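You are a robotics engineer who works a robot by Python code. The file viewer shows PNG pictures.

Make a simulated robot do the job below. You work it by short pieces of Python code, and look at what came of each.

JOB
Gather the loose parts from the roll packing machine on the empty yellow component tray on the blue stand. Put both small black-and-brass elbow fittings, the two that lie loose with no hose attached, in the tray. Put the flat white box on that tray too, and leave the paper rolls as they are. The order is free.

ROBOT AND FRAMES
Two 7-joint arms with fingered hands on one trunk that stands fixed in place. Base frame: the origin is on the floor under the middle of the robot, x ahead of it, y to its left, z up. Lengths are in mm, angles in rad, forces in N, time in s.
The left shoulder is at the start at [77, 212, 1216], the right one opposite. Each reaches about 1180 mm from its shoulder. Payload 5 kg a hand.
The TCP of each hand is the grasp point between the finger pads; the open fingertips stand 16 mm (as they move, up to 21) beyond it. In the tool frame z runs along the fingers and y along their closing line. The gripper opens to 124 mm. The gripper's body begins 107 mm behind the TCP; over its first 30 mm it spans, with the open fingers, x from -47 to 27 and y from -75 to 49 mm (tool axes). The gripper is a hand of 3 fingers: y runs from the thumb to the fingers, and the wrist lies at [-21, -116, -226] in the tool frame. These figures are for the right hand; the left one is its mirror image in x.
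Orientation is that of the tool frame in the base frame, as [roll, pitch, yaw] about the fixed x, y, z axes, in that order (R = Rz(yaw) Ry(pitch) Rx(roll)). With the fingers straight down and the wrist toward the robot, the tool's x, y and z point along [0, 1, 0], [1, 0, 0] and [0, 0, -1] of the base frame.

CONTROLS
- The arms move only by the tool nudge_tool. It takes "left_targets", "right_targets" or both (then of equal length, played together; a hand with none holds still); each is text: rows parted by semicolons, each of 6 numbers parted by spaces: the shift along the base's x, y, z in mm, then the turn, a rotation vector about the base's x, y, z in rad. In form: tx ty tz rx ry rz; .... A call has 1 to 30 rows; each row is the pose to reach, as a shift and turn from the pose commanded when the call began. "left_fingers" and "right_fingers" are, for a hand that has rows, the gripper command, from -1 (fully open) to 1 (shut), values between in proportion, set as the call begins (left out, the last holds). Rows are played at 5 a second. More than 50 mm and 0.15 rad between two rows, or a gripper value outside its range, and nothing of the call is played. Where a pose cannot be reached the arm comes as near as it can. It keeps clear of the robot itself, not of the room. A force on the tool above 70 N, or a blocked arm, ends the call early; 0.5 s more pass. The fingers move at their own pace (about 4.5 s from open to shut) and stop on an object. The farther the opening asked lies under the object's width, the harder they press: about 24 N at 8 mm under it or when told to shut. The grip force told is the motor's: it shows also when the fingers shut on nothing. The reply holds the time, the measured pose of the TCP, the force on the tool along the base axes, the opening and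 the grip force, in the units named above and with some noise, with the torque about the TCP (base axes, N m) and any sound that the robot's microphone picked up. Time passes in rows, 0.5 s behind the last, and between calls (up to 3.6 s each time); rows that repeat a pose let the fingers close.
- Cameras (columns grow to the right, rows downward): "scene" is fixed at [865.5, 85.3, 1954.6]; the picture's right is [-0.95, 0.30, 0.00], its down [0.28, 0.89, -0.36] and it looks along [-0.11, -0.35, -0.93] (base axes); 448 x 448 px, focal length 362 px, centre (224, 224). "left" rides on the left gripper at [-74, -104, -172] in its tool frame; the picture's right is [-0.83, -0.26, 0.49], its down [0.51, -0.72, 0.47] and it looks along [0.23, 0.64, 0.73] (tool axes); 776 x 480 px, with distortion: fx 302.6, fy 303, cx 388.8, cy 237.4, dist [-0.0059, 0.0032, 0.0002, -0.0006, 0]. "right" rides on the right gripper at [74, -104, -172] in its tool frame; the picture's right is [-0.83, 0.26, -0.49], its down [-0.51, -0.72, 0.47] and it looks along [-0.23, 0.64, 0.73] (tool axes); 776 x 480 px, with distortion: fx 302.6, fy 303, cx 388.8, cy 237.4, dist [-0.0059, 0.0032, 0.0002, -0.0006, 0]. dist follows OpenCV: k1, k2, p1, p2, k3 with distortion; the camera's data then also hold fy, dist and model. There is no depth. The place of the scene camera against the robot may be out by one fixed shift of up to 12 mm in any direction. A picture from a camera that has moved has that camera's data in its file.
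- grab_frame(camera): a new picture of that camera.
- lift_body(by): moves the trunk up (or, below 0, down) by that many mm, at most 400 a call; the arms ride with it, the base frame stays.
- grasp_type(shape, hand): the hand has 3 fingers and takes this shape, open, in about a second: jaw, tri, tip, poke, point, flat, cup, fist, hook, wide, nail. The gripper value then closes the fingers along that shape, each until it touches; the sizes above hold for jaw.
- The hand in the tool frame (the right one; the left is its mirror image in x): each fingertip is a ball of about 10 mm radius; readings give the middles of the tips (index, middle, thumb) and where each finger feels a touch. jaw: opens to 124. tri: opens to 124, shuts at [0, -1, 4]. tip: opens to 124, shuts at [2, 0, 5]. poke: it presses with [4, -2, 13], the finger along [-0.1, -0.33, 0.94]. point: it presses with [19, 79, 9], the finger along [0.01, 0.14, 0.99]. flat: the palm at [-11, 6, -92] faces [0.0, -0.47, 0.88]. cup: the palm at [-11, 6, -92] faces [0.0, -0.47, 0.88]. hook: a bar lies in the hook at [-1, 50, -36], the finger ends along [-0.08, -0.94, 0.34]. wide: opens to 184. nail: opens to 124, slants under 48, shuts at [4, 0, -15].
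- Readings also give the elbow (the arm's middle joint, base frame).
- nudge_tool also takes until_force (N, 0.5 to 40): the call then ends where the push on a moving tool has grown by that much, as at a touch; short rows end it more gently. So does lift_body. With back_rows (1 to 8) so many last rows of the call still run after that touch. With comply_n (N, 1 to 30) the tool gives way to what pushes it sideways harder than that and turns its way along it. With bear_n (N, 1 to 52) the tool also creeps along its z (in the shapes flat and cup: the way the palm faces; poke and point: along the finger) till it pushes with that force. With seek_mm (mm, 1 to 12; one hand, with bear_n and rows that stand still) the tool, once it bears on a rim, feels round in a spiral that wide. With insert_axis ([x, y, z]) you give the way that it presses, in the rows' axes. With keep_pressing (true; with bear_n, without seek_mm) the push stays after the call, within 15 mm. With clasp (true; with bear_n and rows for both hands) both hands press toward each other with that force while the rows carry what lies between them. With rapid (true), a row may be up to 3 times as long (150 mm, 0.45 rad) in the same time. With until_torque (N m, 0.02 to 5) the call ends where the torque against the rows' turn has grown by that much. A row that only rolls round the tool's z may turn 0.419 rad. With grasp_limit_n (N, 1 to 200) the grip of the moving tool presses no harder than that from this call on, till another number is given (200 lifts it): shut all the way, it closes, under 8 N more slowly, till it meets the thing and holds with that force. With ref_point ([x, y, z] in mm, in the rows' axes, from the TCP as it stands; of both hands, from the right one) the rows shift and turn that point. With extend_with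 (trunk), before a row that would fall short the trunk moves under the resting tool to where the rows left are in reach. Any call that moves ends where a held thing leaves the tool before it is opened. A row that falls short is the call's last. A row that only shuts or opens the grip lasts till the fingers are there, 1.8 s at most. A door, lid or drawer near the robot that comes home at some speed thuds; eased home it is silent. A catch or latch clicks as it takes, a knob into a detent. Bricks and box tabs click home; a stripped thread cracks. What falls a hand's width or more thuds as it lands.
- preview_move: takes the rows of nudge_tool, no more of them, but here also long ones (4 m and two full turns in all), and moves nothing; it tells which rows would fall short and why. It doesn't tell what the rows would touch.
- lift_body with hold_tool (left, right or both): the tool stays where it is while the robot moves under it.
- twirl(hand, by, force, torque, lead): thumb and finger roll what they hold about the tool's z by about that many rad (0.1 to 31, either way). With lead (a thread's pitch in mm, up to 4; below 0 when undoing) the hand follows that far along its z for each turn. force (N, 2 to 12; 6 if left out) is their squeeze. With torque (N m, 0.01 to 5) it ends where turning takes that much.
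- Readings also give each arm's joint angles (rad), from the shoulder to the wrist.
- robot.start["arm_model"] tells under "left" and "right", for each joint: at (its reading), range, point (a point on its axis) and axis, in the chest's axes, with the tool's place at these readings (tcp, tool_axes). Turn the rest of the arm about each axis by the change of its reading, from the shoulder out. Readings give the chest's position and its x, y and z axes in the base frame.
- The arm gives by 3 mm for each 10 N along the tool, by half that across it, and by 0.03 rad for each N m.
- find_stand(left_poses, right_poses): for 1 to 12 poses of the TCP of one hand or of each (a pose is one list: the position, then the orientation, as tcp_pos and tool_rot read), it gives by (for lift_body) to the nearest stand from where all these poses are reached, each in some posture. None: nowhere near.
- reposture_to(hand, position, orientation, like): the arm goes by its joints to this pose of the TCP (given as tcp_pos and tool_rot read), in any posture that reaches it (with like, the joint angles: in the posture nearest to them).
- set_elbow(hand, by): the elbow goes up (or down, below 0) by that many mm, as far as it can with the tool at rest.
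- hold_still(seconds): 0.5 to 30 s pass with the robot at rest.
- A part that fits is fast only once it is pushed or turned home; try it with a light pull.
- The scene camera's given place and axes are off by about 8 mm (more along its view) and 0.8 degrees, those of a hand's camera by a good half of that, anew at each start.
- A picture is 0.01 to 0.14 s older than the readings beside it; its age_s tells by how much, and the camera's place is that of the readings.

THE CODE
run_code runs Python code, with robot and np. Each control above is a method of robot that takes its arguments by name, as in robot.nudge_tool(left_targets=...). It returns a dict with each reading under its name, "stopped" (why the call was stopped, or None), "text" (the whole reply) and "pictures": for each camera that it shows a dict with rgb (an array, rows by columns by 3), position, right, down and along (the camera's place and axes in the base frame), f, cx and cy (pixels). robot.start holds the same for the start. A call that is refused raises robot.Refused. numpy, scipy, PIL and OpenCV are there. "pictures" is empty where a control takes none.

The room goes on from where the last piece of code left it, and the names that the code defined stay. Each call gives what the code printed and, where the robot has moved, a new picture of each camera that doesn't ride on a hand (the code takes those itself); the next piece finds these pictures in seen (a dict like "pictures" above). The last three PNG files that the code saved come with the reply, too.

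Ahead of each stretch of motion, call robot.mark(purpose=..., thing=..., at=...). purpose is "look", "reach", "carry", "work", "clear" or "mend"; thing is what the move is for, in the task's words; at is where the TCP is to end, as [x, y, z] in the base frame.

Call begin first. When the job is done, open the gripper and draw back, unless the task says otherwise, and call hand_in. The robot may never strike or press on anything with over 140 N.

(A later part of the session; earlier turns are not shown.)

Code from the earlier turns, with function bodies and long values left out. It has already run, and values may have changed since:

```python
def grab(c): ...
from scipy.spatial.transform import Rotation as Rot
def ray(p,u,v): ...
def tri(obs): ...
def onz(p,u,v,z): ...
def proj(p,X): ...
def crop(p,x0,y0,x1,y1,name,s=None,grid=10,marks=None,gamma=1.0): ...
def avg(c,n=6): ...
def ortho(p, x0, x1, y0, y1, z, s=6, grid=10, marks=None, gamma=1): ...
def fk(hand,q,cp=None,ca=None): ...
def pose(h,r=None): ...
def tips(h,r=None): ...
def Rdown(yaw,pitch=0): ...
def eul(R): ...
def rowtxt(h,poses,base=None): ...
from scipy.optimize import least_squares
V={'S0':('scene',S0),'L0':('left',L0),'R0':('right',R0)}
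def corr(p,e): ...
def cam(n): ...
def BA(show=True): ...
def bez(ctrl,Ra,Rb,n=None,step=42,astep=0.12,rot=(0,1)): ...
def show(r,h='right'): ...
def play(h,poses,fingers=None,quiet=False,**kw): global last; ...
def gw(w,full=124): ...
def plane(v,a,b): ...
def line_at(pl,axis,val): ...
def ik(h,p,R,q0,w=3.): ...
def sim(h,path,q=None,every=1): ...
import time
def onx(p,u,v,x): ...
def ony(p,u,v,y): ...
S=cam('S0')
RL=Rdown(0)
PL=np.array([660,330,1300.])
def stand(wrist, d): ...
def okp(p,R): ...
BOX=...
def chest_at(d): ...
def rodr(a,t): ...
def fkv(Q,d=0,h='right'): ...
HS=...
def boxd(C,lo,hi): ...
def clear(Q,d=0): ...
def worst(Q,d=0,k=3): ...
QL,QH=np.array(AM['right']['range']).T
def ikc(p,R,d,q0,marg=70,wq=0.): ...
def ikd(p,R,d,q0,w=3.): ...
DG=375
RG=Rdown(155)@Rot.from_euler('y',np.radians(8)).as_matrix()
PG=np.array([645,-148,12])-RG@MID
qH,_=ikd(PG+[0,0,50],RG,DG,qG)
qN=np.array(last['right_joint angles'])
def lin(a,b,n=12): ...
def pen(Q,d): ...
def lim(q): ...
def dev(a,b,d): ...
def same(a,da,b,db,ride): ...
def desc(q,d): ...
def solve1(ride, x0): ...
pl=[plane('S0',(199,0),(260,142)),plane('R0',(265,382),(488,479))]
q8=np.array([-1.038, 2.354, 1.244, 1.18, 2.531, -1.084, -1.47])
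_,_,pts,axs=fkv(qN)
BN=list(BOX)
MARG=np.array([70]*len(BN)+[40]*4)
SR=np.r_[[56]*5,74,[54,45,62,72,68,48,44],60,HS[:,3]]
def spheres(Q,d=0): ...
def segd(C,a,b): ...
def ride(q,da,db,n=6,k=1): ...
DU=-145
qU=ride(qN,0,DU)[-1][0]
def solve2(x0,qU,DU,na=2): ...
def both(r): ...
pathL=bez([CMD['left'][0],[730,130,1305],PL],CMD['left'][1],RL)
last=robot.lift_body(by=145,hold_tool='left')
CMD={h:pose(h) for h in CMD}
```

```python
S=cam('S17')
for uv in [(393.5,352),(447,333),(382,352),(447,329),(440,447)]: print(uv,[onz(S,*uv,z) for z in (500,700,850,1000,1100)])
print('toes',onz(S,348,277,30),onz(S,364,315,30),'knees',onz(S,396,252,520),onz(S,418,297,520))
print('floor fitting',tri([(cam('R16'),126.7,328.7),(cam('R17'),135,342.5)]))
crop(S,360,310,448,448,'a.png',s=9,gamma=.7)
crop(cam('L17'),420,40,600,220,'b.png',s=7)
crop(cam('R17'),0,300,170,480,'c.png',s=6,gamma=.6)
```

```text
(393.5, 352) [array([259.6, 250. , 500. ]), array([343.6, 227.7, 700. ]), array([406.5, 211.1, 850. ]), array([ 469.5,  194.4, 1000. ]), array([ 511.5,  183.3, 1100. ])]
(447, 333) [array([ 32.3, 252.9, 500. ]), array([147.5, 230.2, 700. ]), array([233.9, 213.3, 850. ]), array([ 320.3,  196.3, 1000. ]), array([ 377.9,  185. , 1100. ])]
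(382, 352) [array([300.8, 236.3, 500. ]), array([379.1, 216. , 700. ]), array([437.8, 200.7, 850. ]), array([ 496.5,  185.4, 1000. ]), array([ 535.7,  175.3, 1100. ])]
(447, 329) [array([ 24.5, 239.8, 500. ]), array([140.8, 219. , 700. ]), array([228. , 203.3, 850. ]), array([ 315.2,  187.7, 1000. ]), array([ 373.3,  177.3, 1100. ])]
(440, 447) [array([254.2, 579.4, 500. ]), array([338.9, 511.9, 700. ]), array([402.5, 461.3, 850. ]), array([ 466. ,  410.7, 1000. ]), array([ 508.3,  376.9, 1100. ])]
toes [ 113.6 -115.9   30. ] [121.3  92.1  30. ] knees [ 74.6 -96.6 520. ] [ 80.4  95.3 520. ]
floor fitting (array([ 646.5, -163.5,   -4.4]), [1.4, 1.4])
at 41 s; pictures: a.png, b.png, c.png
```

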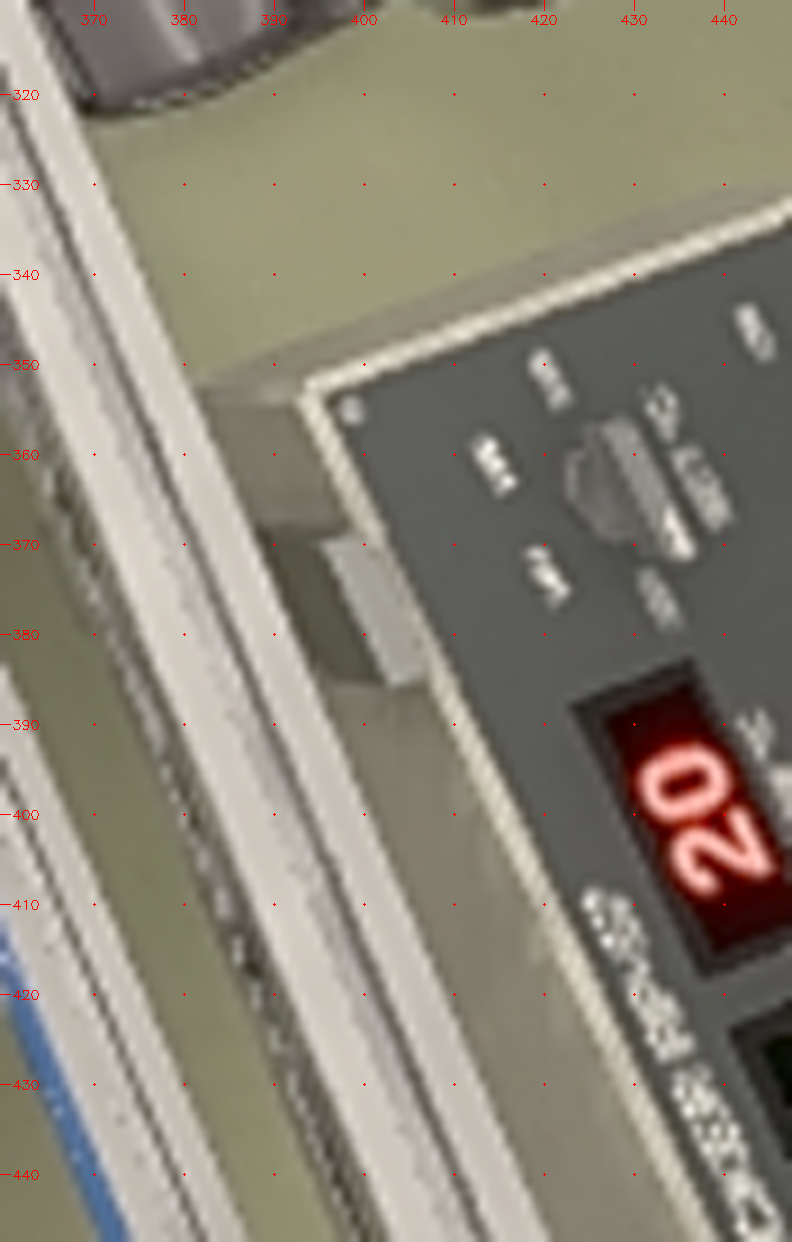

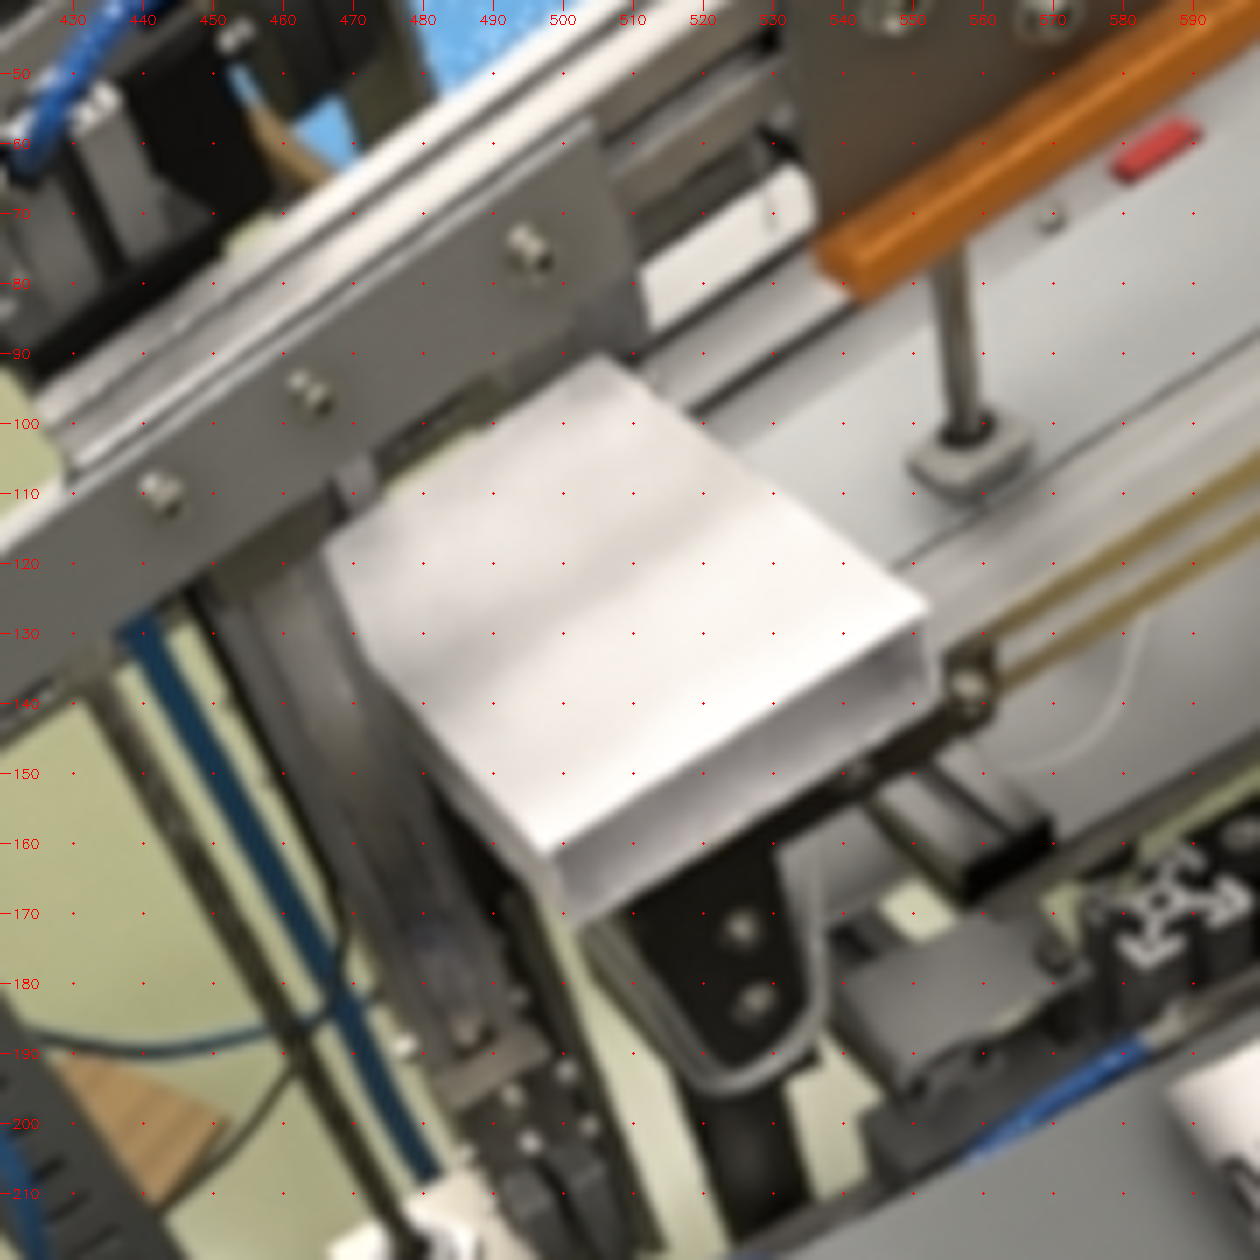

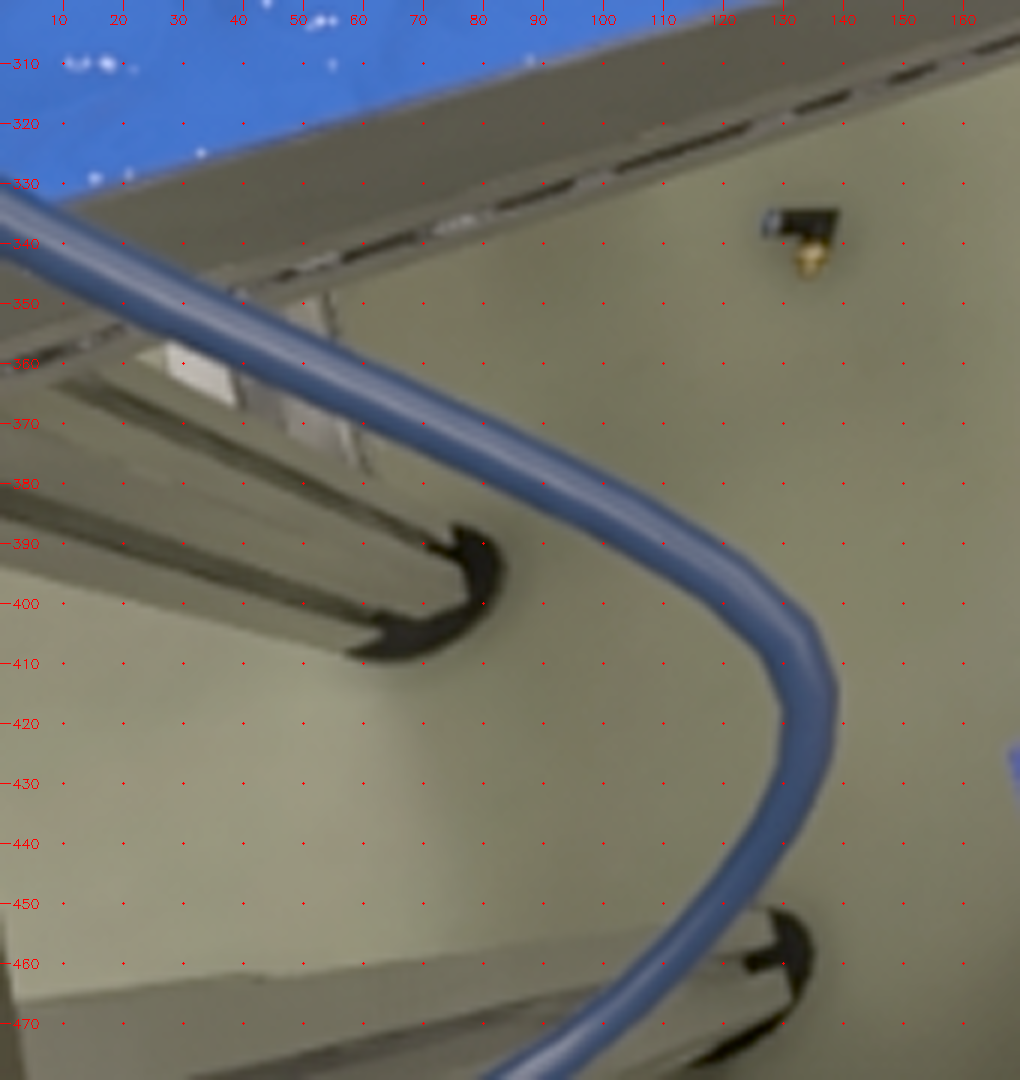

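```python
BOX.update({'ctrl':([180,186,760],[465,700,1030]),'table':([-55,-1600,770],[520,-340,836]),'tshelf':([-40,-1600,0],[520,-365,300]),'tleg':([-35,-415,0],[12,-368,800]),'tleg2':([455,-415,0],[510,-368,800]),'unknown':([-500,400,0],[465,900,1000])})
BN=list(BOX);BL=np.array([BOX[k][0] for k in BN],float);BH=np.array([BOX[k][1] for k in BN],float);ON=BN+['torso','thigh','shin','head','lthigh','lshin']
MARG=np.array([70]*len(BN)+[40]*6);MARG[BN.index('unknown')]=20
TD=[-152,-80,0,200,411];TP=[8.8,21,29,45,59];TX=[-8.4,33,59.3,113,160]
def clear(Q,d=0):
    C=spheres(Q,d);D=boxd(C,BL,BH)-SR[:,None]
    D[:,-4:-2,BN.index('floor')]+=100;D[:,-8:-4,BN.index('floor')]+=50
    cp,ax=chest_at(d);hip=cp-460*ax[2];knee=np.array([np.interp(d,[-152,0,411],[77,125,182]),-95,np.interp(d,[-152,0,411],[520,503,478])]);m=np.array([1,-1,1])
    B_=np.stack([segd(C,hip,cp)-125,segd(C,hip+[0,-95,0],knee)-60,segd(C,knee,[-30,-95,80])-62,segd(C,cp,cp+240*ax[2])-95,segd(C,hip+[0,95,0],knee*m)-60,segd(C,knee*m,[-30,95,80])-62],-1)-SR[:,None]
    B_[:,:2]+=40
    return np.concatenate([D,B_],-1)
DU=-152;qU=np.array(last['right_joint angles']);print(desc(qU,DU))
def solve3(x0,d1,k1,k2,na=2):
    def f(x):
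        X=x.reshape(-1,7);A=[qU]+list(X[:na]);c,e,g,h=X[na:];b=A[-1];r=[]
        for u,v in zip(A[:-1],A[1:]): r+=[.7*pen(lin(u,v,14),DU),14*(v-u),np.maximum(0,np.array(dev(u,v,DU))-[160,25])]
        for u,v,d in ((c,e,d1),(g,h,DG),(h,qH,DG)): r+=[.7*pen(lin(u,v,8),d),20*(v-u)]
        r+=[pen((b+c)/2,(DU+d1)/2),pen((e+g)/2,(DG+d1)/2)]
        r+=[same(b,DU,c,d1,k1),same(e,d1,g,DG,k2),30*(c-b),30*(g-e)]+[lim(q) for q in X]+[[100*max(0,.6-q[5]) for q in (b,c,e,g,h)]]
        return np.concatenate(r)
    n=len(x0)//7
    s=least_squares(f,x0,bounds=(np.tile(QL,n)+.02,np.tile(QH,n)-.02),max_nfev=80);X=s.x.reshape(-1,7);A=[qU]+list(X[:na]);c,e,g,h=X[na:]
    print('d1',d1,k1,k2,'cost',round(s.cost))
    for u,v,d in [(u,v,DU) for u,v in zip(A[:-1],A[1:])]+[(c,c,d1),(c,e,d1),(g,g,DG),(g,h,DG),(h,qH,DG)]: print(' ',d,desc(v,d),worst(lin(u,v,25),d),np.round(dev(u,v,d)))
    return X
t0=time.time()
init=np.r_[[0.9,1.3,-1.0,2.0,2.3,0.3,0],[0.3,0.1,-0.5,1.0,2.5,0.7,0.5],[0.5,0.1,-0.5,1.5,2.5,0.7,0.5],[0.8,0,-0.3,1.3,2.5,0.7,0.5],[0.9,0,-0.3,1.6,2.5,1,0.5],[1.3,-0.15,0,1.35,2.5,1.3,0.4]]
X3=solve3(init,200,0,0)
X4=solve3(init,120,1,0)
X5=solve3(init,240,0,1)
print(time.time()-t0)
```

```text
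[-1.17  2.18  0.9   1.15  2.49 -0.73 -0.93] tcp [ 803. -491. 1059.] z [ 0.01  0.03 -1.  ] el [ 306. -588. 1425.] wr [ 725. -588. 1281.]
d1 200 0 0 cost 110330
  -152 [ 0.73  1.54 -0.47  2.4   2.7   0.75 -2.61] tcp [ 619. -390. 1477.] z [ 0.86 -0.48  0.19] el [  56. -690. 1364.] wr [ 374. -385. 1407.] ['duct/h5@0:151', 'beam/h8@0:178', 'torso/ua0@0:181'] [132.   0.]
  -152 [ 0.15 -0.12 -0.3   0.91  2.7   0.16  0.97] tcp [553.  10. 454.] z [ 0.98 -0.05 -0.21] el [  45. -144.  900.] wr [356. -11. 614.] ['machine/h0@19:-124', 'duct2/fa6@14:-73', 'toprail/fa4@13:-64'] [275.   0.]
  200 [ 0.55  0.26 -0.73  2.14  2.81  1.07  1.14] tcp [559.  12. 450.] z [ 0.98 -0.05 -0.21] el [  44. -313.  549.] wr [360.  -8. 608.] ['shin/fa2@0:-15', 'thigh/fa2@0:-13', 'tleg/elbow@0:-10'] [0. 0.]
  200 [ 1.17 -0.01 -0.74  0.8   2.53  0.96  0.93] tcp [833. -84. 201.] z [ 0.95 -0.16 -0.26] el [ 330. -182.  577.] wr [653.  18. 349.] ['shin/fa2@2:-18', 'thigh/fa2@2:-16', 'tleg/elbow@0:-10'] [37.  0.]
  375 [ 1.18  0.07 -0.61  1.49  2.59  1.32  0.56] tcp [833. -84. 201.] z [ 0.95 -0.16 -0.26] el [ 284. -225.  369.] wr [653.  19. 349.] ['shin/ua3@0:32', 'thigh/ua3@0:34', 'leg1/fa2@0:57'] [0. 0.]
  375 [ 1.59 -0.21 -1.04  1.1   2.61  1.61  0.43] tcp [889. 188. 323.] z [ 0.96  0.02 -0.27] el [439. -81. 463.] wr [686. 286. 440.] ['shin/ua3@5:28', 'thigh/ua3@5:30', 'machine/elbow@24:51'] [22.  0.]
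  375 [ 1.28 -0.37  0.57  1.04  2.59  1.92  0.22] tcp [ 550. -146.   -5.] z [-0.17 -0.13 -0.98] el [321. -57. 407.] wr [ 702. -147.  199.] ['shin/ua3@24:-24', 'thigh/ua3@24:-22', 'lowrail/fa3@24:-2'] [123.   0.]
d1 120 1 0 cost 97164
  -152 [ 0.77  1.75 -0.53  2.33  2.62  0.32 -2.49] tcp [ 615. -383. 1461.] z [ 0.96 -0.23  0.15] el [  -2. -686. 1446.] wr [ 369. -444. 1439.] ['duct/h5@0:151', 'beam/h8@0:178', 'torso/ua0@0:181'] [114.   0.]
  -152 [ 0.2  -0.08 -0.24  1.02  2.25  0.34  0.87] tcp [647. -84. 535.] z [ 1.    0.04 -0.05] el [  69. -166.  899.] wr [427. -60. 661.] ['machine/h0@21:-128', 'duct/wrist@14:-73', 'toprail/fa4@15:-70'] [240.   0.]
  120 [ 0.61  0.13 -0.58  1.24  2.26  0.56  1.17] tcp [655. -82. 263.] z [ 1.    0.03 -0.06] el [ 109. -253.  614.] wr [435. -55. 389.] ['shin/fa2@0:10', 'thigh/fa2@0:12', 'lowrail/h3@0:21'] [0. 0.]
  120 [ 0.89  0.01 -0.63  0.95  2.29  0.64  0.94] tcp [785. -34. 285.] z [ 0.99  0.11 -0.09] el [ 237. -196.  631.] wr [565.   1. 407.] ['shin/fa2@0:10', 'thigh/fa2@0:12', 'lowrail/h3@0:21'] [5. 0.]
  375 [ 1.05  0.17 -0.65  1.81  2.64  1.18  0.47] tcp [786. -33. 284.] z [ 0.99  0.11 -0.09] el [ 221. -271.  360.] wr [566.   3. 406.] ['tshelf/elbow@0:37', 'shin/ua3@0:57', 'leg1/fa2@0:58'] [0. 0.]
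  375 [ 1.56 -0.18 -0.89  1.15  2.62  1.55  0.37] tcp [918. 142. 323.] z [ 0.95  0.01 -0.3 ] el [434. -98. 454.] wr [723. 237. 456.] ['shin/ua3@10:31', 'thigh/ua3@10:33', 'tshelf/elbow@0:37'] [30. 13.]
  375 [ 1.28 -0.37  0.57  1.04  2.59  1.92  0.22] tcp [ 550. -146.   -5.] z [-0.17 -0.13 -0.98] el [321. -57. 407.] wr [ 702. -147.  199.] ['shin/ua3@24:-24', 'thigh/ua3@24:-22', 'lowrail/fa3@24:-2'] [119.   0.]
d1 240 0 1 cost 113917
  -152 [ 0.69  1.54 -0.53  2.42  2.73  1.02 -2.13] tcp [ 615. -423. 1413.] z [ 0.84 -0.52 -0.14] el [  54. -690. 1362.] wr [ 368. -377. 1371.] ['duct/h5@0:151', 'beam/h8@0:178', 'torso/ua0@0:181'] [132.   0.]
  -152 [ 0.16 -0.16 -0.23  0.84  2.71 -0.04  0.72] tcp [568.  31. 473.] z [ 1.    0.08 -0.05] el [  51. -129.  903.] wr [351. -10. 599.] ['machine/h4@19:-122', 'duct2/fa6@14:-72', 'toprail/fa4@13:-62'] [268.   0.]
  240 [ 0.66  0.33 -0.83  2.19  2.72  1.01  1.11] tcp [575.  35. 465.] z [ 1.    0.07 -0.03] el [  80. -343.  512.] wr [356.  -5. 587.] ['shin/fa3@0:-19', 'thigh/fa3@0:-17', 'tleg/elbow@0:-1'] [0. 0.]
  240 [ 1.09  0.06 -0.71  1.3   2.62  1.07  0.7 ] tcp [835. -21. 289.] z [ 0.98 -0.01 -0.18] el [ 284. -219.  514.] wr [632.  42. 429.] ['shin/fa3@0:-19', 'thigh/fa3@0:-17', 'tleg/elbow@0:-1'] [13.  0.]
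  375 [ 1.19  0.08 -0.7   1.38  2.61  1.1   0.67] tcp [834. -22. 157.] z [ 0.98 -0.01 -0.19] el [ 285. -226.  369.] wr [632.  41. 298.] ['lowrail/fa3@0:30', 'shin/ua3@0:36', 'thigh/ua3@0:38'] [0. 0.]
  375 [ 1.58 -0.2  -0.95  1.14  2.61  1.51  0.45] tcp [915. 179. 338.] z [ 0.97  0.05 -0.23] el [438. -88. 460.] wr [708. 263. 459.] ['lowrail/fa3@0:30', 'shin/ua3@5:32', 'thigh/ua3@5:34'] [17.  0.]
  375 [ 1.28 -0.37  0.57  1.04  2.59  1.92  0.22] tcp [ 550. -146.   -5.] z [-0.17 -0.13 -0.98] el [321. -57. 407.] wr [ 702. -147.  199.] ['shin/ua3@24:-24', 'thigh/ua3@24:-22', 'lowrail/fa3@24:-2'] [128.   0.]
42.4408700466156
at 41 s; pictures: none, as the robot has not moved
```

```python
qG,_,_=ikc(PG,RG,DG,np.array([1.42,-0.31,0.61,0.81,2.61,1.77,0.27]));qH,_=ikd(PG+[0,0,50],RG,DG,qG)
print(desc(qG,DG),worst(qG,DG,5));print(desc(qH,DG),worst(qH,DG,5))
def ike(p,R,el,d,q0):
    def f(q):
        a,B_,pts,_=fkv(q,d);return np.r_[5*(a[0]-p),1500*Rot.from_matrix(B_[0]@R.T).as_rotvec(),.3*(pts[0,3]-el)]
    return least_squares(f,q0,bounds=(QL+.02,QH-.02)).x
qa=ike([340,-250,1100],Rdown(90),[60,-690,1330],DU,[0.9,1.45,-1.2,2.2,1.6,-1.2,-0.5])
qb=ike([330,0,800],Rdown(90),[250,-540,1110],DU,[0.9,.8,-1.2,2.,1.6,-1.,-0.3])
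qc=ike([350,60,470],Rdown(100),[200,-300,940],DU,[0.6,.2,-1.2,1.,2,-.3,0.3])
for q in (qa,qb,qc): print(desc(q,DU),worst(q,DU))
t0=time.time()
init=np.r_[qa,qb,qc,[0.3,0.,-0.5,0.9,2.5,0.6,0.8],[0.7,0.1,-0.6,1.2,2.4,0.7,1],[0.9,0,-0.6,0.95,2.4,0.7,.9],[1.15,0.1,-0.6,1.6,2.6,1.2,0.5],[1.35,-0.2,0,1.2,2.6,1.5,0.4]]
X4=solve3(init,120,1,0,na=4)
X5=solve3(init,200,0,0,na=4)
print(time.time()-t0)
```

```text
[ 1.49 -0.38  0.8   0.84  2.42  1.74  0.19] tcp [ 645. -146.   -4.] z [-0.06 -0.13 -0.99] el [404. -60. 447.] wr [ 772. -147.  217.] ['shin/ua3@0:39', 'thigh/ua3@0:41', 'floor/h3@0:53', 'lowrail/fa2@0:68', 'torso/ua0@0:71']
[ 1.39 -0.37  0.57  1.04  2.59  1.92  0.22] tcp [ 645. -146.   46.] z [-0.06 -0.13 -0.99] el [370. -57. 429.] wr [ 772. -147.  267.] ['shin/ua3@0:10', 'thigh/ua3@0:12', 'torso/ua0@0:71', 'lowrail/fa2@0:72', 'leg1/fa2@0:87']
[ 0.41  1.49 -0.35  2.44  1.88 -1.08 -0.79] tcp [ 340. -250. 1100.] z [-0. -0. -1.] el [  57. -688. 1330.] wr [ 361. -366. 1325.] ['toprail/h9@0:168', 'duct2/h9@0:189', 'torso/ua0@0:191']
[ 0.88  0.82 -1.52  2.17  0.93 -0.8  -0.25] tcp [330.   0. 800.] z [-0. -0. -1.] el [ 248. -538. 1112.] wr [ 351. -116. 1026.] ['toprail/wrist@0:56', 'machine/wrist@0:73', 'duct2/wrist@0:90']
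[ 0.51  0.36 -1.3   1.23  1.24 -0.66 -1.23] tcp [350.  60. 470.] z [-0. -0. -1.] el [ 183. -349.  947.] wr [391. -50. 695.] ['table/fa0@0:14', 'machine/wrist@0:16', 'bin/elbow@0:49']
d1 120 1 0 cost 8133
  -152 [ 0.26  1.41 -0.2   2.26  2.   -1.04 -0.9 ] tcp [ 406. -270. 1095.] z [ 0.    0.16 -0.99] el [  55. -684. 1295.] wr [ 413. -423. 1299.] ['duct/h8@18:68', 'duct2/h8@18:93', 'toprail/h9@19:101'] [139.   0.]
  -152 [ 1.03  0.58 -1.84  2.21  1.21 -1.11 -0.91] tcp [159.  11. 790.] z [ 0.01 -0.09 -1.  ] el [ 328. -446. 1099.] wr [ 264.  -15. 1021.] ['torso/h3@24:66', 'toprail/wrist@15:66', 'lthigh/h6@24:79'] [53.  0.]
  -152 [ 0.51  0.03 -1.74  0.51  1.57 -0.81 -0.49] tcp [117.   4. 338.] z [-0.75 -0.34 -0.57] el [ 172. -191.  922.] wr [284. -20. 529.] ['lshin/h8@13:35', 'lthigh/h8@13:37', 'shin/h5@24:38'] [71.  0.]
  -152 [ 0.53 -0.07 -1.51  0.57  1.67  0.59  0.58] tcp [517. 243. 489.] z [ 0.3   0.82 -0.48] el [ 188. -143.  933.] wr [338.  93. 589.] ['machine/h2@24:5', 'lshin/h10@1:38', 'shin/h5@0:38'] [90. 12.]
  120 [ 0.97  0.06 -1.58  0.88  1.87  0.72  0.33] tcp [520. 245. 220.] z [ 0.3   0.82 -0.48] el [ 248. -205.  633.] wr [340.  95. 320.] ['lowrail/h7@0:11', 'shin/fa2@0:32', 'thigh/fa2@0:34'] [0. 0.]
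  120 [ 0.98 -0.04 -1.01  0.83  1.87  1.09  0.43] tcp [766.  73. 350.] z [ 0.91  0.34 -0.22] el [ 269. -163.  643.] wr [517. 106. 393.] ['lowrail/h7@0:11', 'shin/fa2@0:32', 'thigh/fa2@0:34'] [36.  0.]
  375 [ 1.18  0.17 -0.99  1.74  2.12  1.36 -0.22] tcp [767.  74. 350.] z [ 0.92  0.34 -0.22] el [ 275. -262.  369.] wr [518. 107. 393.] ['tshelf/elbow@0:49', 'shin/ua3@0:63', 'table/ua0@0:64'] [0. 0.]
  375 [ 1.53 -0.24 -0.74  1.09  2.5   1.62  0.  ] tcp [917. 112. 302.] z [ 0.86 -0.03 -0.51] el [422. -74. 453.] wr [746. 228. 452.] ['shin/ua3@13:36', 'thigh/ua3@13:38', 'tshelf/elbow@0:49'] [24.  0.]
  375 [ 1.39 -0.37  0.57  1.04  2.59  1.92  0.22] tcp [ 645. -146.   46.] z [-0.06 -0.13 -0.99] el [370. -57. 429.] wr [ 772. -147.  267.] ['shin/ua3@24:10', 'thigh/ua3@24:12', 'machine/elbow@0:65'] [88.  0.]
d1 200 0 0 cost 5871
  -152 [ 0.11  1.59 -0.18  2.22  2.13 -0.91 -0.33] tcp [ 383. -287. 1096.] z [-0.39  0.29 -0.87] el [  47. -691. 1374.] wr [ 410. -453. 1286.] ['duct/h8@18:69', 'duct2/h8@18:94', 'toprail/h8@19:106'] [98.  0.]
  -152 [ 0.95  0.77 -1.66  2.26  1.69 -1.11  0.32] tcp [ 85. -15. 921.] z [-0.91 -0.19 -0.38] el [ 271. -521. 1114.] wr [ 300.  -85. 1038.] ['torso/h8@24:40', 'toprail/wrist@16:68', 'machine/h3@9:91'] [50.  0.]
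  -152 [ 0.83  0.22 -2.09  1.13  1.8  -0.51  0.99] tcp [200. 123. 474.] z [-0.82  0.46 -0.33] el [ 295. -286.  994.] wr [329. -10. 649.] ['lshin/h9@21:39', 'torso/h8@0:40', 'lthigh/h9@21:41'] [36.  0.]
  -152 [ 0.48 -0.05 -1.67  0.9   2.36  0.67  1.78] tcp [417. 287. 514.] z [ 0.85  0.52 -0.05] el [ 159. -151.  921.] wr [221. 187. 641.] ['ctrl/fa4@24:40', 'lshin/h5@0:56', 'lthigh/h5@0:58'] [81.  0.]
  200 [ 1.24  0.12 -1.74  2.01  2.74  1.5   1.27] tcp [417. 290. 514.] z [ 0.86  0.52 -0.05] el [ 330. -234.  576.] wr [220. 191. 641.] ['lshin/fa4@0:30', 'lthigh/fa4@0:32', 'table/ua2@0:41'] [0. 0.]
  200 [ 1.21 -0.15 -1.56  1.13  2.63  1.44  1.35] tcp [616. 275. 336.] z [ 0.99  0.11 -0.03] el [ 321. -103.  585.] wr [388. 311. 443.] ['lshin/fa4@3:25', 'lthigh/fa4@3:27', 'unknown/wrist@24:28'] [23.  0.]
  375 [ 1.41 -0.1  -1.47  1.61  2.59  1.76  1.06] tcp [616. 276. 335.] z [ 0.99  0.11 -0.03] el [ 358. -129.  402.] wr [388. 311. 443.] ['unknown/wrist@0:28', 'shin/ua3@0:36', 'thigh/ua3@0:38'] [0. 0.]
  375 [ 1.55 -0.2  -0.77  1.12  2.58  1.76  0.66] tcp [889.  50. 311.] z [ 0.87 -0.39 -0.31] el [430. -94. 452.] wr [751. 211. 452.] ['unknown/wrist@2:27', 'shin/ua3@0:36', 'thigh/ua3@0:38'] [36.  0.]
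  375 [ 1.39 -0.37  0.57  1.04  2.59  1.92  0.22] tcp [ 645. -146.   46.] z [-0.06 -0.13 -0.99] el [370. -57. 429.] wr [ 772. -147.  267.] ['shin/ua3@24:10', 'thigh/ua3@24:12', 'machine/elbow@0:64'] [79.  0.]
38.43640995025635
at 41 s; pictures: none, as the robot has not moved
```

```python
def camat(p,R):
    c=dict(cam('R17'));p0,R0_=pose('right')
    c['position']=np.array(p)+R@R0_.T@(c['position']-p0)
    for k in ('right','down','along'): c[k]=R@R0_.T@c[k]
    return c
T=[[11,212,1373],[40,0,1650],[200,196,990],[450,196,990],[300,196,700],[77,95,520],[480,0,600],[480,0,200]]
for yaw in (90,105):
  for tl in (0,20,35,50):
    RA_=Rot.from_euler('x',np.radians(tl)).as_matrix()@Rdown(yaw);pA=np.array([385,-250,1120.])
    qa=ike(pA,RA_,[60,-685,1300],DU,[0.3,1.45,-0.3,2.2,2.0,-1.0,-0.9])
    print(yaw,tl,proj(camat(pA,RA_),T).round().tolist());print('    ',desc(qa,DU),worst(lin(qU,qa,25),DU,2),np.round(dev(qU,qa,DU)))
```

```text
90 0 [[285.0, -720.0], [86.0, 4405.0], [331.0, 58.0], [442.0, 141.0], [325.0, 186.0], [210.0, 204.0], [343.0, 297.0], [299.0, 334.0]]
     [ 0.74  1.39 -0.59  2.34  1.89 -1.19 -0.76] tcp [ 385. -250. 1120.] z [ 0.  0. -1.] el [  96. -679. 1301.] wr [ 406. -366. 1345.] ['duct/h8@16:88', 'duct2/h8@17:113'] [171.   0.]
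90 20 [[282.0, -211.0], [1799.0, -33522.0], [291.0, 137.0], [395.0, 205.0], [280.0, 258.0], [146.0, 287.0], [302.0, 378.0], [243.0, 443.0]]
     [ 0.06  1.43 -0.03  2.25  2.26 -1.01 -1.16] tcp [ 385. -250. 1120.] z [-0.    0.34 -0.94] el [  41. -686. 1302.] wr [ 406. -436. 1292.] ['duct/h9@16:77', 'duct2/h9@18:106'] [109.   0.]
90 35 [[263.0, -75.0], [373.0, -746.0], [260.0, 189.0], [365.0, 252.0], [242.0, 318.0], [74.0, 364.0], [267.0, 458.0], [183.0, 571.0]]
     [-0.21  1.45  0.11  2.17  2.61 -0.97 -1.53] tcp [ 385. -250. 1120.] z [-0.    0.57 -0.82] el [  25. -688. 1309.] wr [ 407. -474. 1238.] ['duct/h9@16:57', 'duct2/h9@17:86'] [91.  0.]
90 50 [[240.0, 14.0], [335.0, -273.0], [225.0, 242.0], [337.0, 302.0], [195.0, 391.0], [-48.0, 480.0], [223.0, 575.0], [65.0, 836.0]]
     [-0.17  1.36 -0.    2.09  2.84 -1.06 -1.75] tcp [ 385. -250. 1120.] z [-0.    0.77 -0.64] el [  14. -680. 1268.] wr [ 407. -497. 1176.] ['duct/h9@15:41', 'toprail/h9@16:78'] [118.   0.]
105 0 [[457.0, -375.0], [-86869.0, 406421.0], [393.0, 93.0], [485.0, 183.0], [365.0, 209.0], [260.0, 207.0], [359.0, 320.0], [310.0, 351.0]]
     [ 0.99  1.34 -0.84  2.29  2.   -1.31 -1.  ] tcp [ 385. -250. 1120.] z [ 0.  0. -1.] el [ 127. -672. 1301.] wr [ 435. -357. 1345.] ['duct/h8@16:87', 'duct2/h8@17:113'] [199.   0.]
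105 20 [[394.0, -115.0], [909.0, -2002.0], [343.0, 157.0], [428.0, 238.0], [309.0, 269.0], [186.0, 269.0], [301.0, 393.0], [231.0, 449.0]]
     [ 0.51  1.41 -0.46  2.2   2.31 -1.16 -1.37] tcp [ 385. -250. 1120.] z [ 0.    0.34 -0.94] el [  73. -682. 1299.] wr [ 436. -427. 1295.] ['duct/h9@16:84', 'duct2/h8@17:114'] [158.   0.]
105 35 [[358.0, -19.0], [519.0, -392.0], [304.0, 199.0], [389.0, 278.0], [260.0, 318.0], [107.0, 325.0], [248.0, 467.0], [138.0, 570.0]]
     [ 0.28  1.43 -0.34  2.13  2.6  -1.12 -1.7 ] tcp [ 385. -250. 1120.] z [-0.    0.57 -0.82] el [  54. -685. 1301.] wr [ 436. -466. 1244.] ['duct/h9@16:68', 'duct2/h9@19:101'] [142.   0.]
105 50 [[323.0, 49.0], [446.0, -156.0], [262.0, 240.0], [352.0, 321.0], [200.0, 378.0], [-18.0, 402.0], [171.0, 581.0], [-69.0, 852.0]]
     [ 0.18  1.4  -0.34  2.04  2.84 -1.19 -1.95] tcp [ 385. -250. 1120.] z [-0.    0.77 -0.64] el [  47. -681. 1280.] wr [ 436. -491. 1184.] ['duct/h9@16:51', 'toprail/h9@18:84'] [148.   0.]
at 41 s; pictures: none, as the robot has not moved
```

```python
RA_=Rot.from_euler('x',np.radians(12)).as_matrix()@Rdown(90);pA=np.array([385,-245,1120.])
qa=ike(pA,RA_,[70,-685,1290],DU,[0.3,1.45,-0.3,2.2,2.0,-1.0,-0.9])
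print(desc(qa,DU),worst(lin(qU,qa,25),DU,2),np.round(dev(qU,qa,DU)))
def repo(q,d):
    global last
    p,R,_,_=fkv(q,d)
    last=robot.reposture_to(hand='right',position=[float(v) for v in p[0]],orientation=[float(v) for v in eul(R[0])],like=[float(v) for v in q])
    CMD['right']=(p[0],R[0]) if last['stopped'] is None else pose('right');show(last)
robot.mark(purpose='mend',thing='fallen elbow fitting',at=list(pA))
repo(qa,DU)
V['R18']=('right',avg('right',6));V['S18']=('scene',avg('scene',6))
crop(cam('R18'),0,0,520,480,'a.png',s=3,grid=20,gamma=.8)
```

```text
[ 0.33  1.4  -0.24  2.3   2.08 -1.08 -0.96] tcp [ 385. -245. 1120.] z [-0.    0.21 -0.98] el [  62. -682. 1291.] wr [ 406. -405. 1316.] ['duct/h9@16:85', 'duct2/h8@17:112'] [136.   0.]
t 46.2 stopped None
   right_tcp_pos: [386.0, -244.5, 1120.0]
   right_tool_rot: [2.929, 0.0, 3.14]
   right_ft_force: [-0.5, 0.7, 0.3]
   right_ft_torque: [0.02, -0.03, 0.01]
   right_gripper_width: 0.3
   right_finger_force: 2.7
   right_shape: nail
   right_fingertips: [[5.9, 6.5, -15.6], [-12.7, -3.6, -64.5], [3.6, -10.4, -17.2]]
   right_joint angles: [0.316, 1.393, -0.216, 2.297, 2.08, -1.087, -0.965]
   right_elbow: [57.5, -681.4, 1290.2]
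   chest position: [-9.1, -0.5, 1375.1]
at 46 s; pictures: scene, a.png
```

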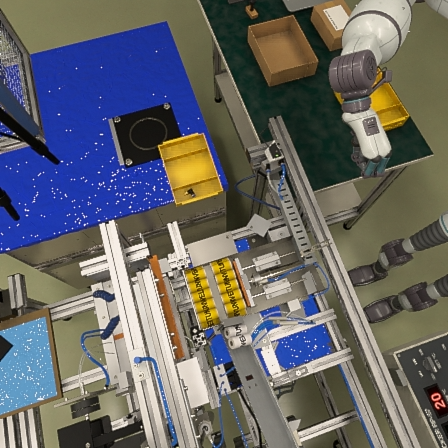

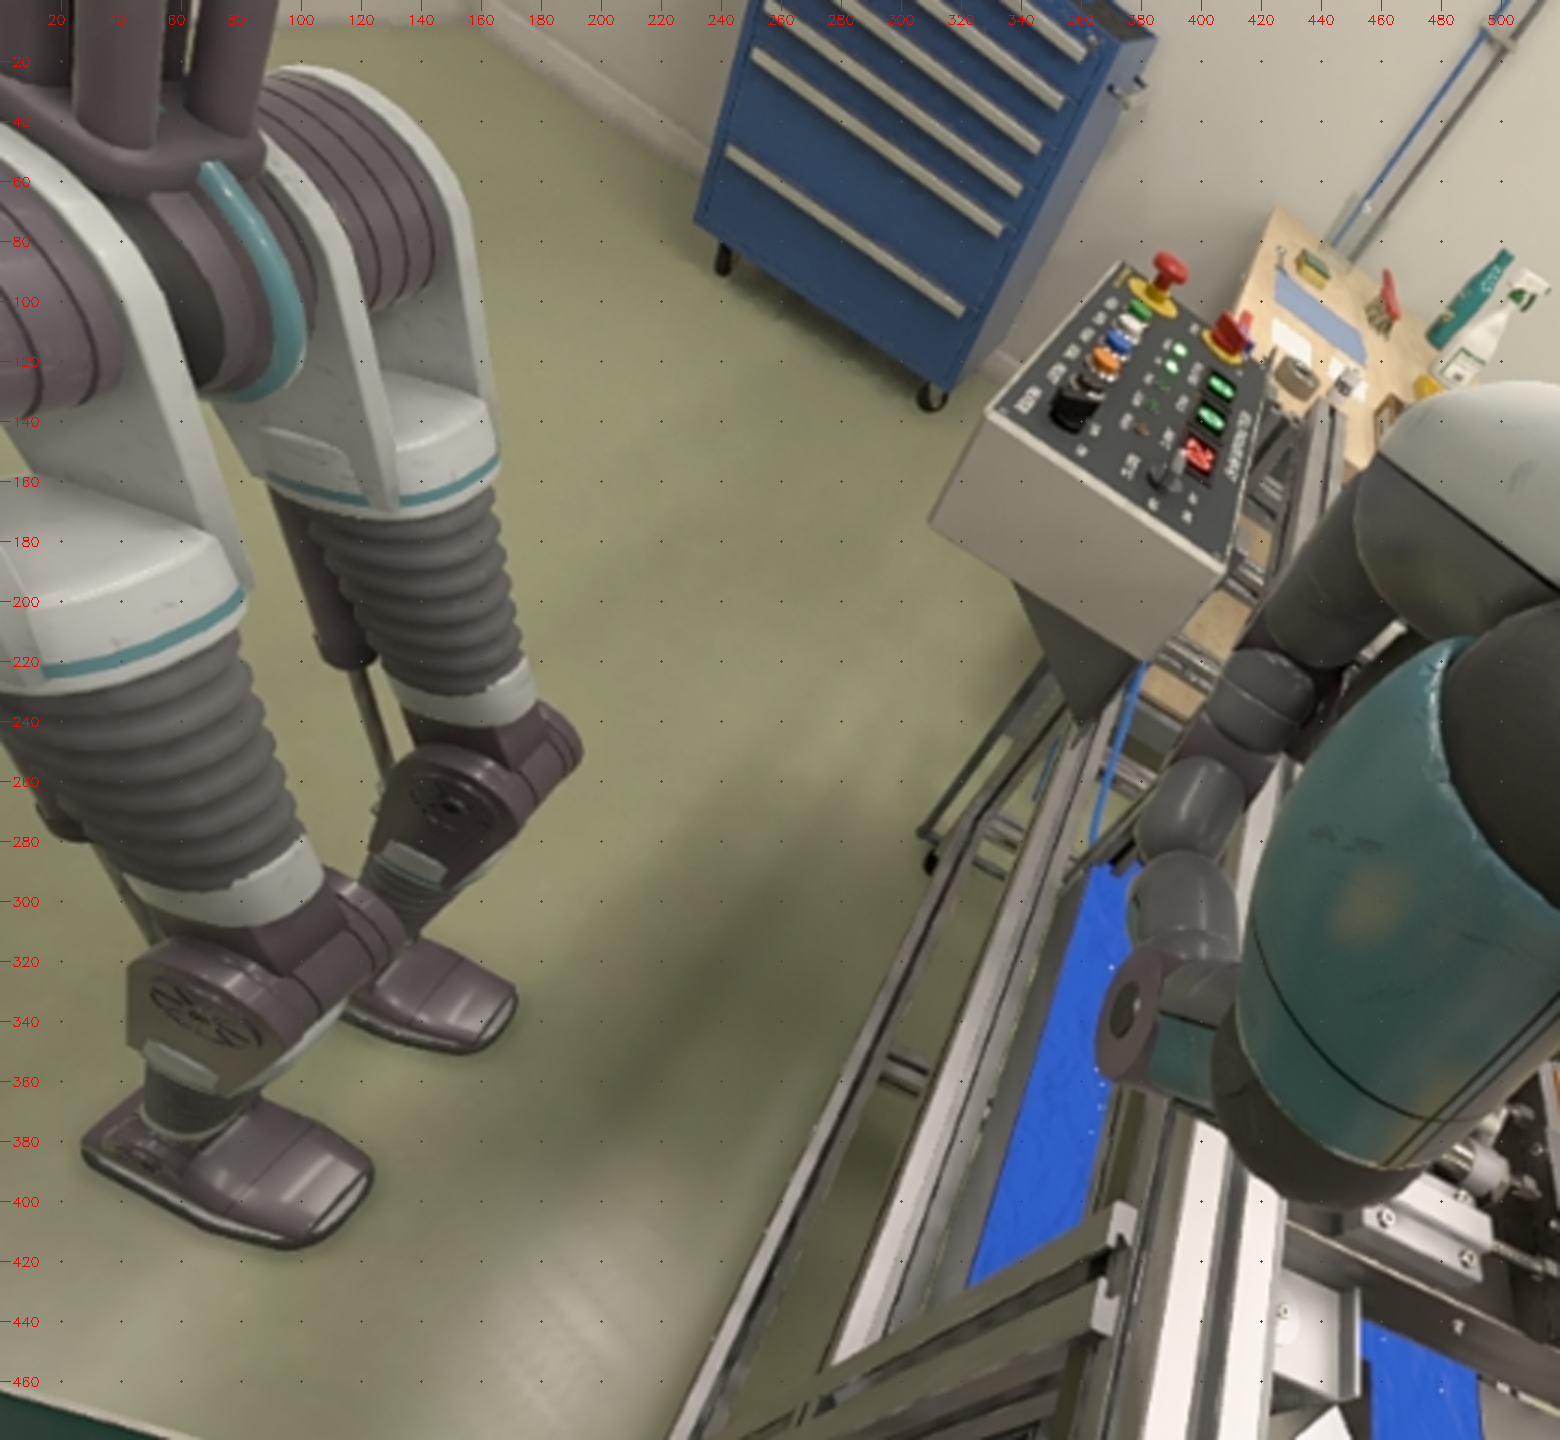

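```python
R=cam('R18');S=cam('S18')
c1=tri([(R,408,191),(S,393.5,352)]);print('ctrl far top',c1, 'knob',tri([(R,388,157),(S,429.5,364)]))
for n,uv in [('near top',(328,137)),('near bottom',(309,174)),('far bottom',(378,222))]: print(n,ony(R,*uv,c1[0][1]))
print('left near top',onx(R,372,87,ony(R,328,137,c1[0][1])[0]))
print('knee R',ony(R,66,338,-145),'knee L',ony(R,150,268,45),'hip',ony(R,70,90,-20))
crop(R,200,200,400,480,'a.png',s=5,gamma=.6)
crop(R,290,70,450,260,'b.png',s=7,gamma=.7)
crop(cam('L17'),380,260,776,480,'c.png',s=4,gamma=.7,grid=20)
```

```text
ctrl far top (array([456. , 197.8, 964.8]), [1.3, 1.3]) knob (array([387. , 251.1, 977.6]), [1.0, 1.0])
near top [261.  197.8 964.5]
near bottom [261.9 197.8 864.4]
far bottom [449.  197.8 853.2]
left near top [261.  632.  967.9]
knee R [  55.1 -145.   503.3] knee L [ 62.7  45.  505.9] hip [-21.6 -20.  928. ]
at 46 s; pictures: a.png, b.png, c.png
```

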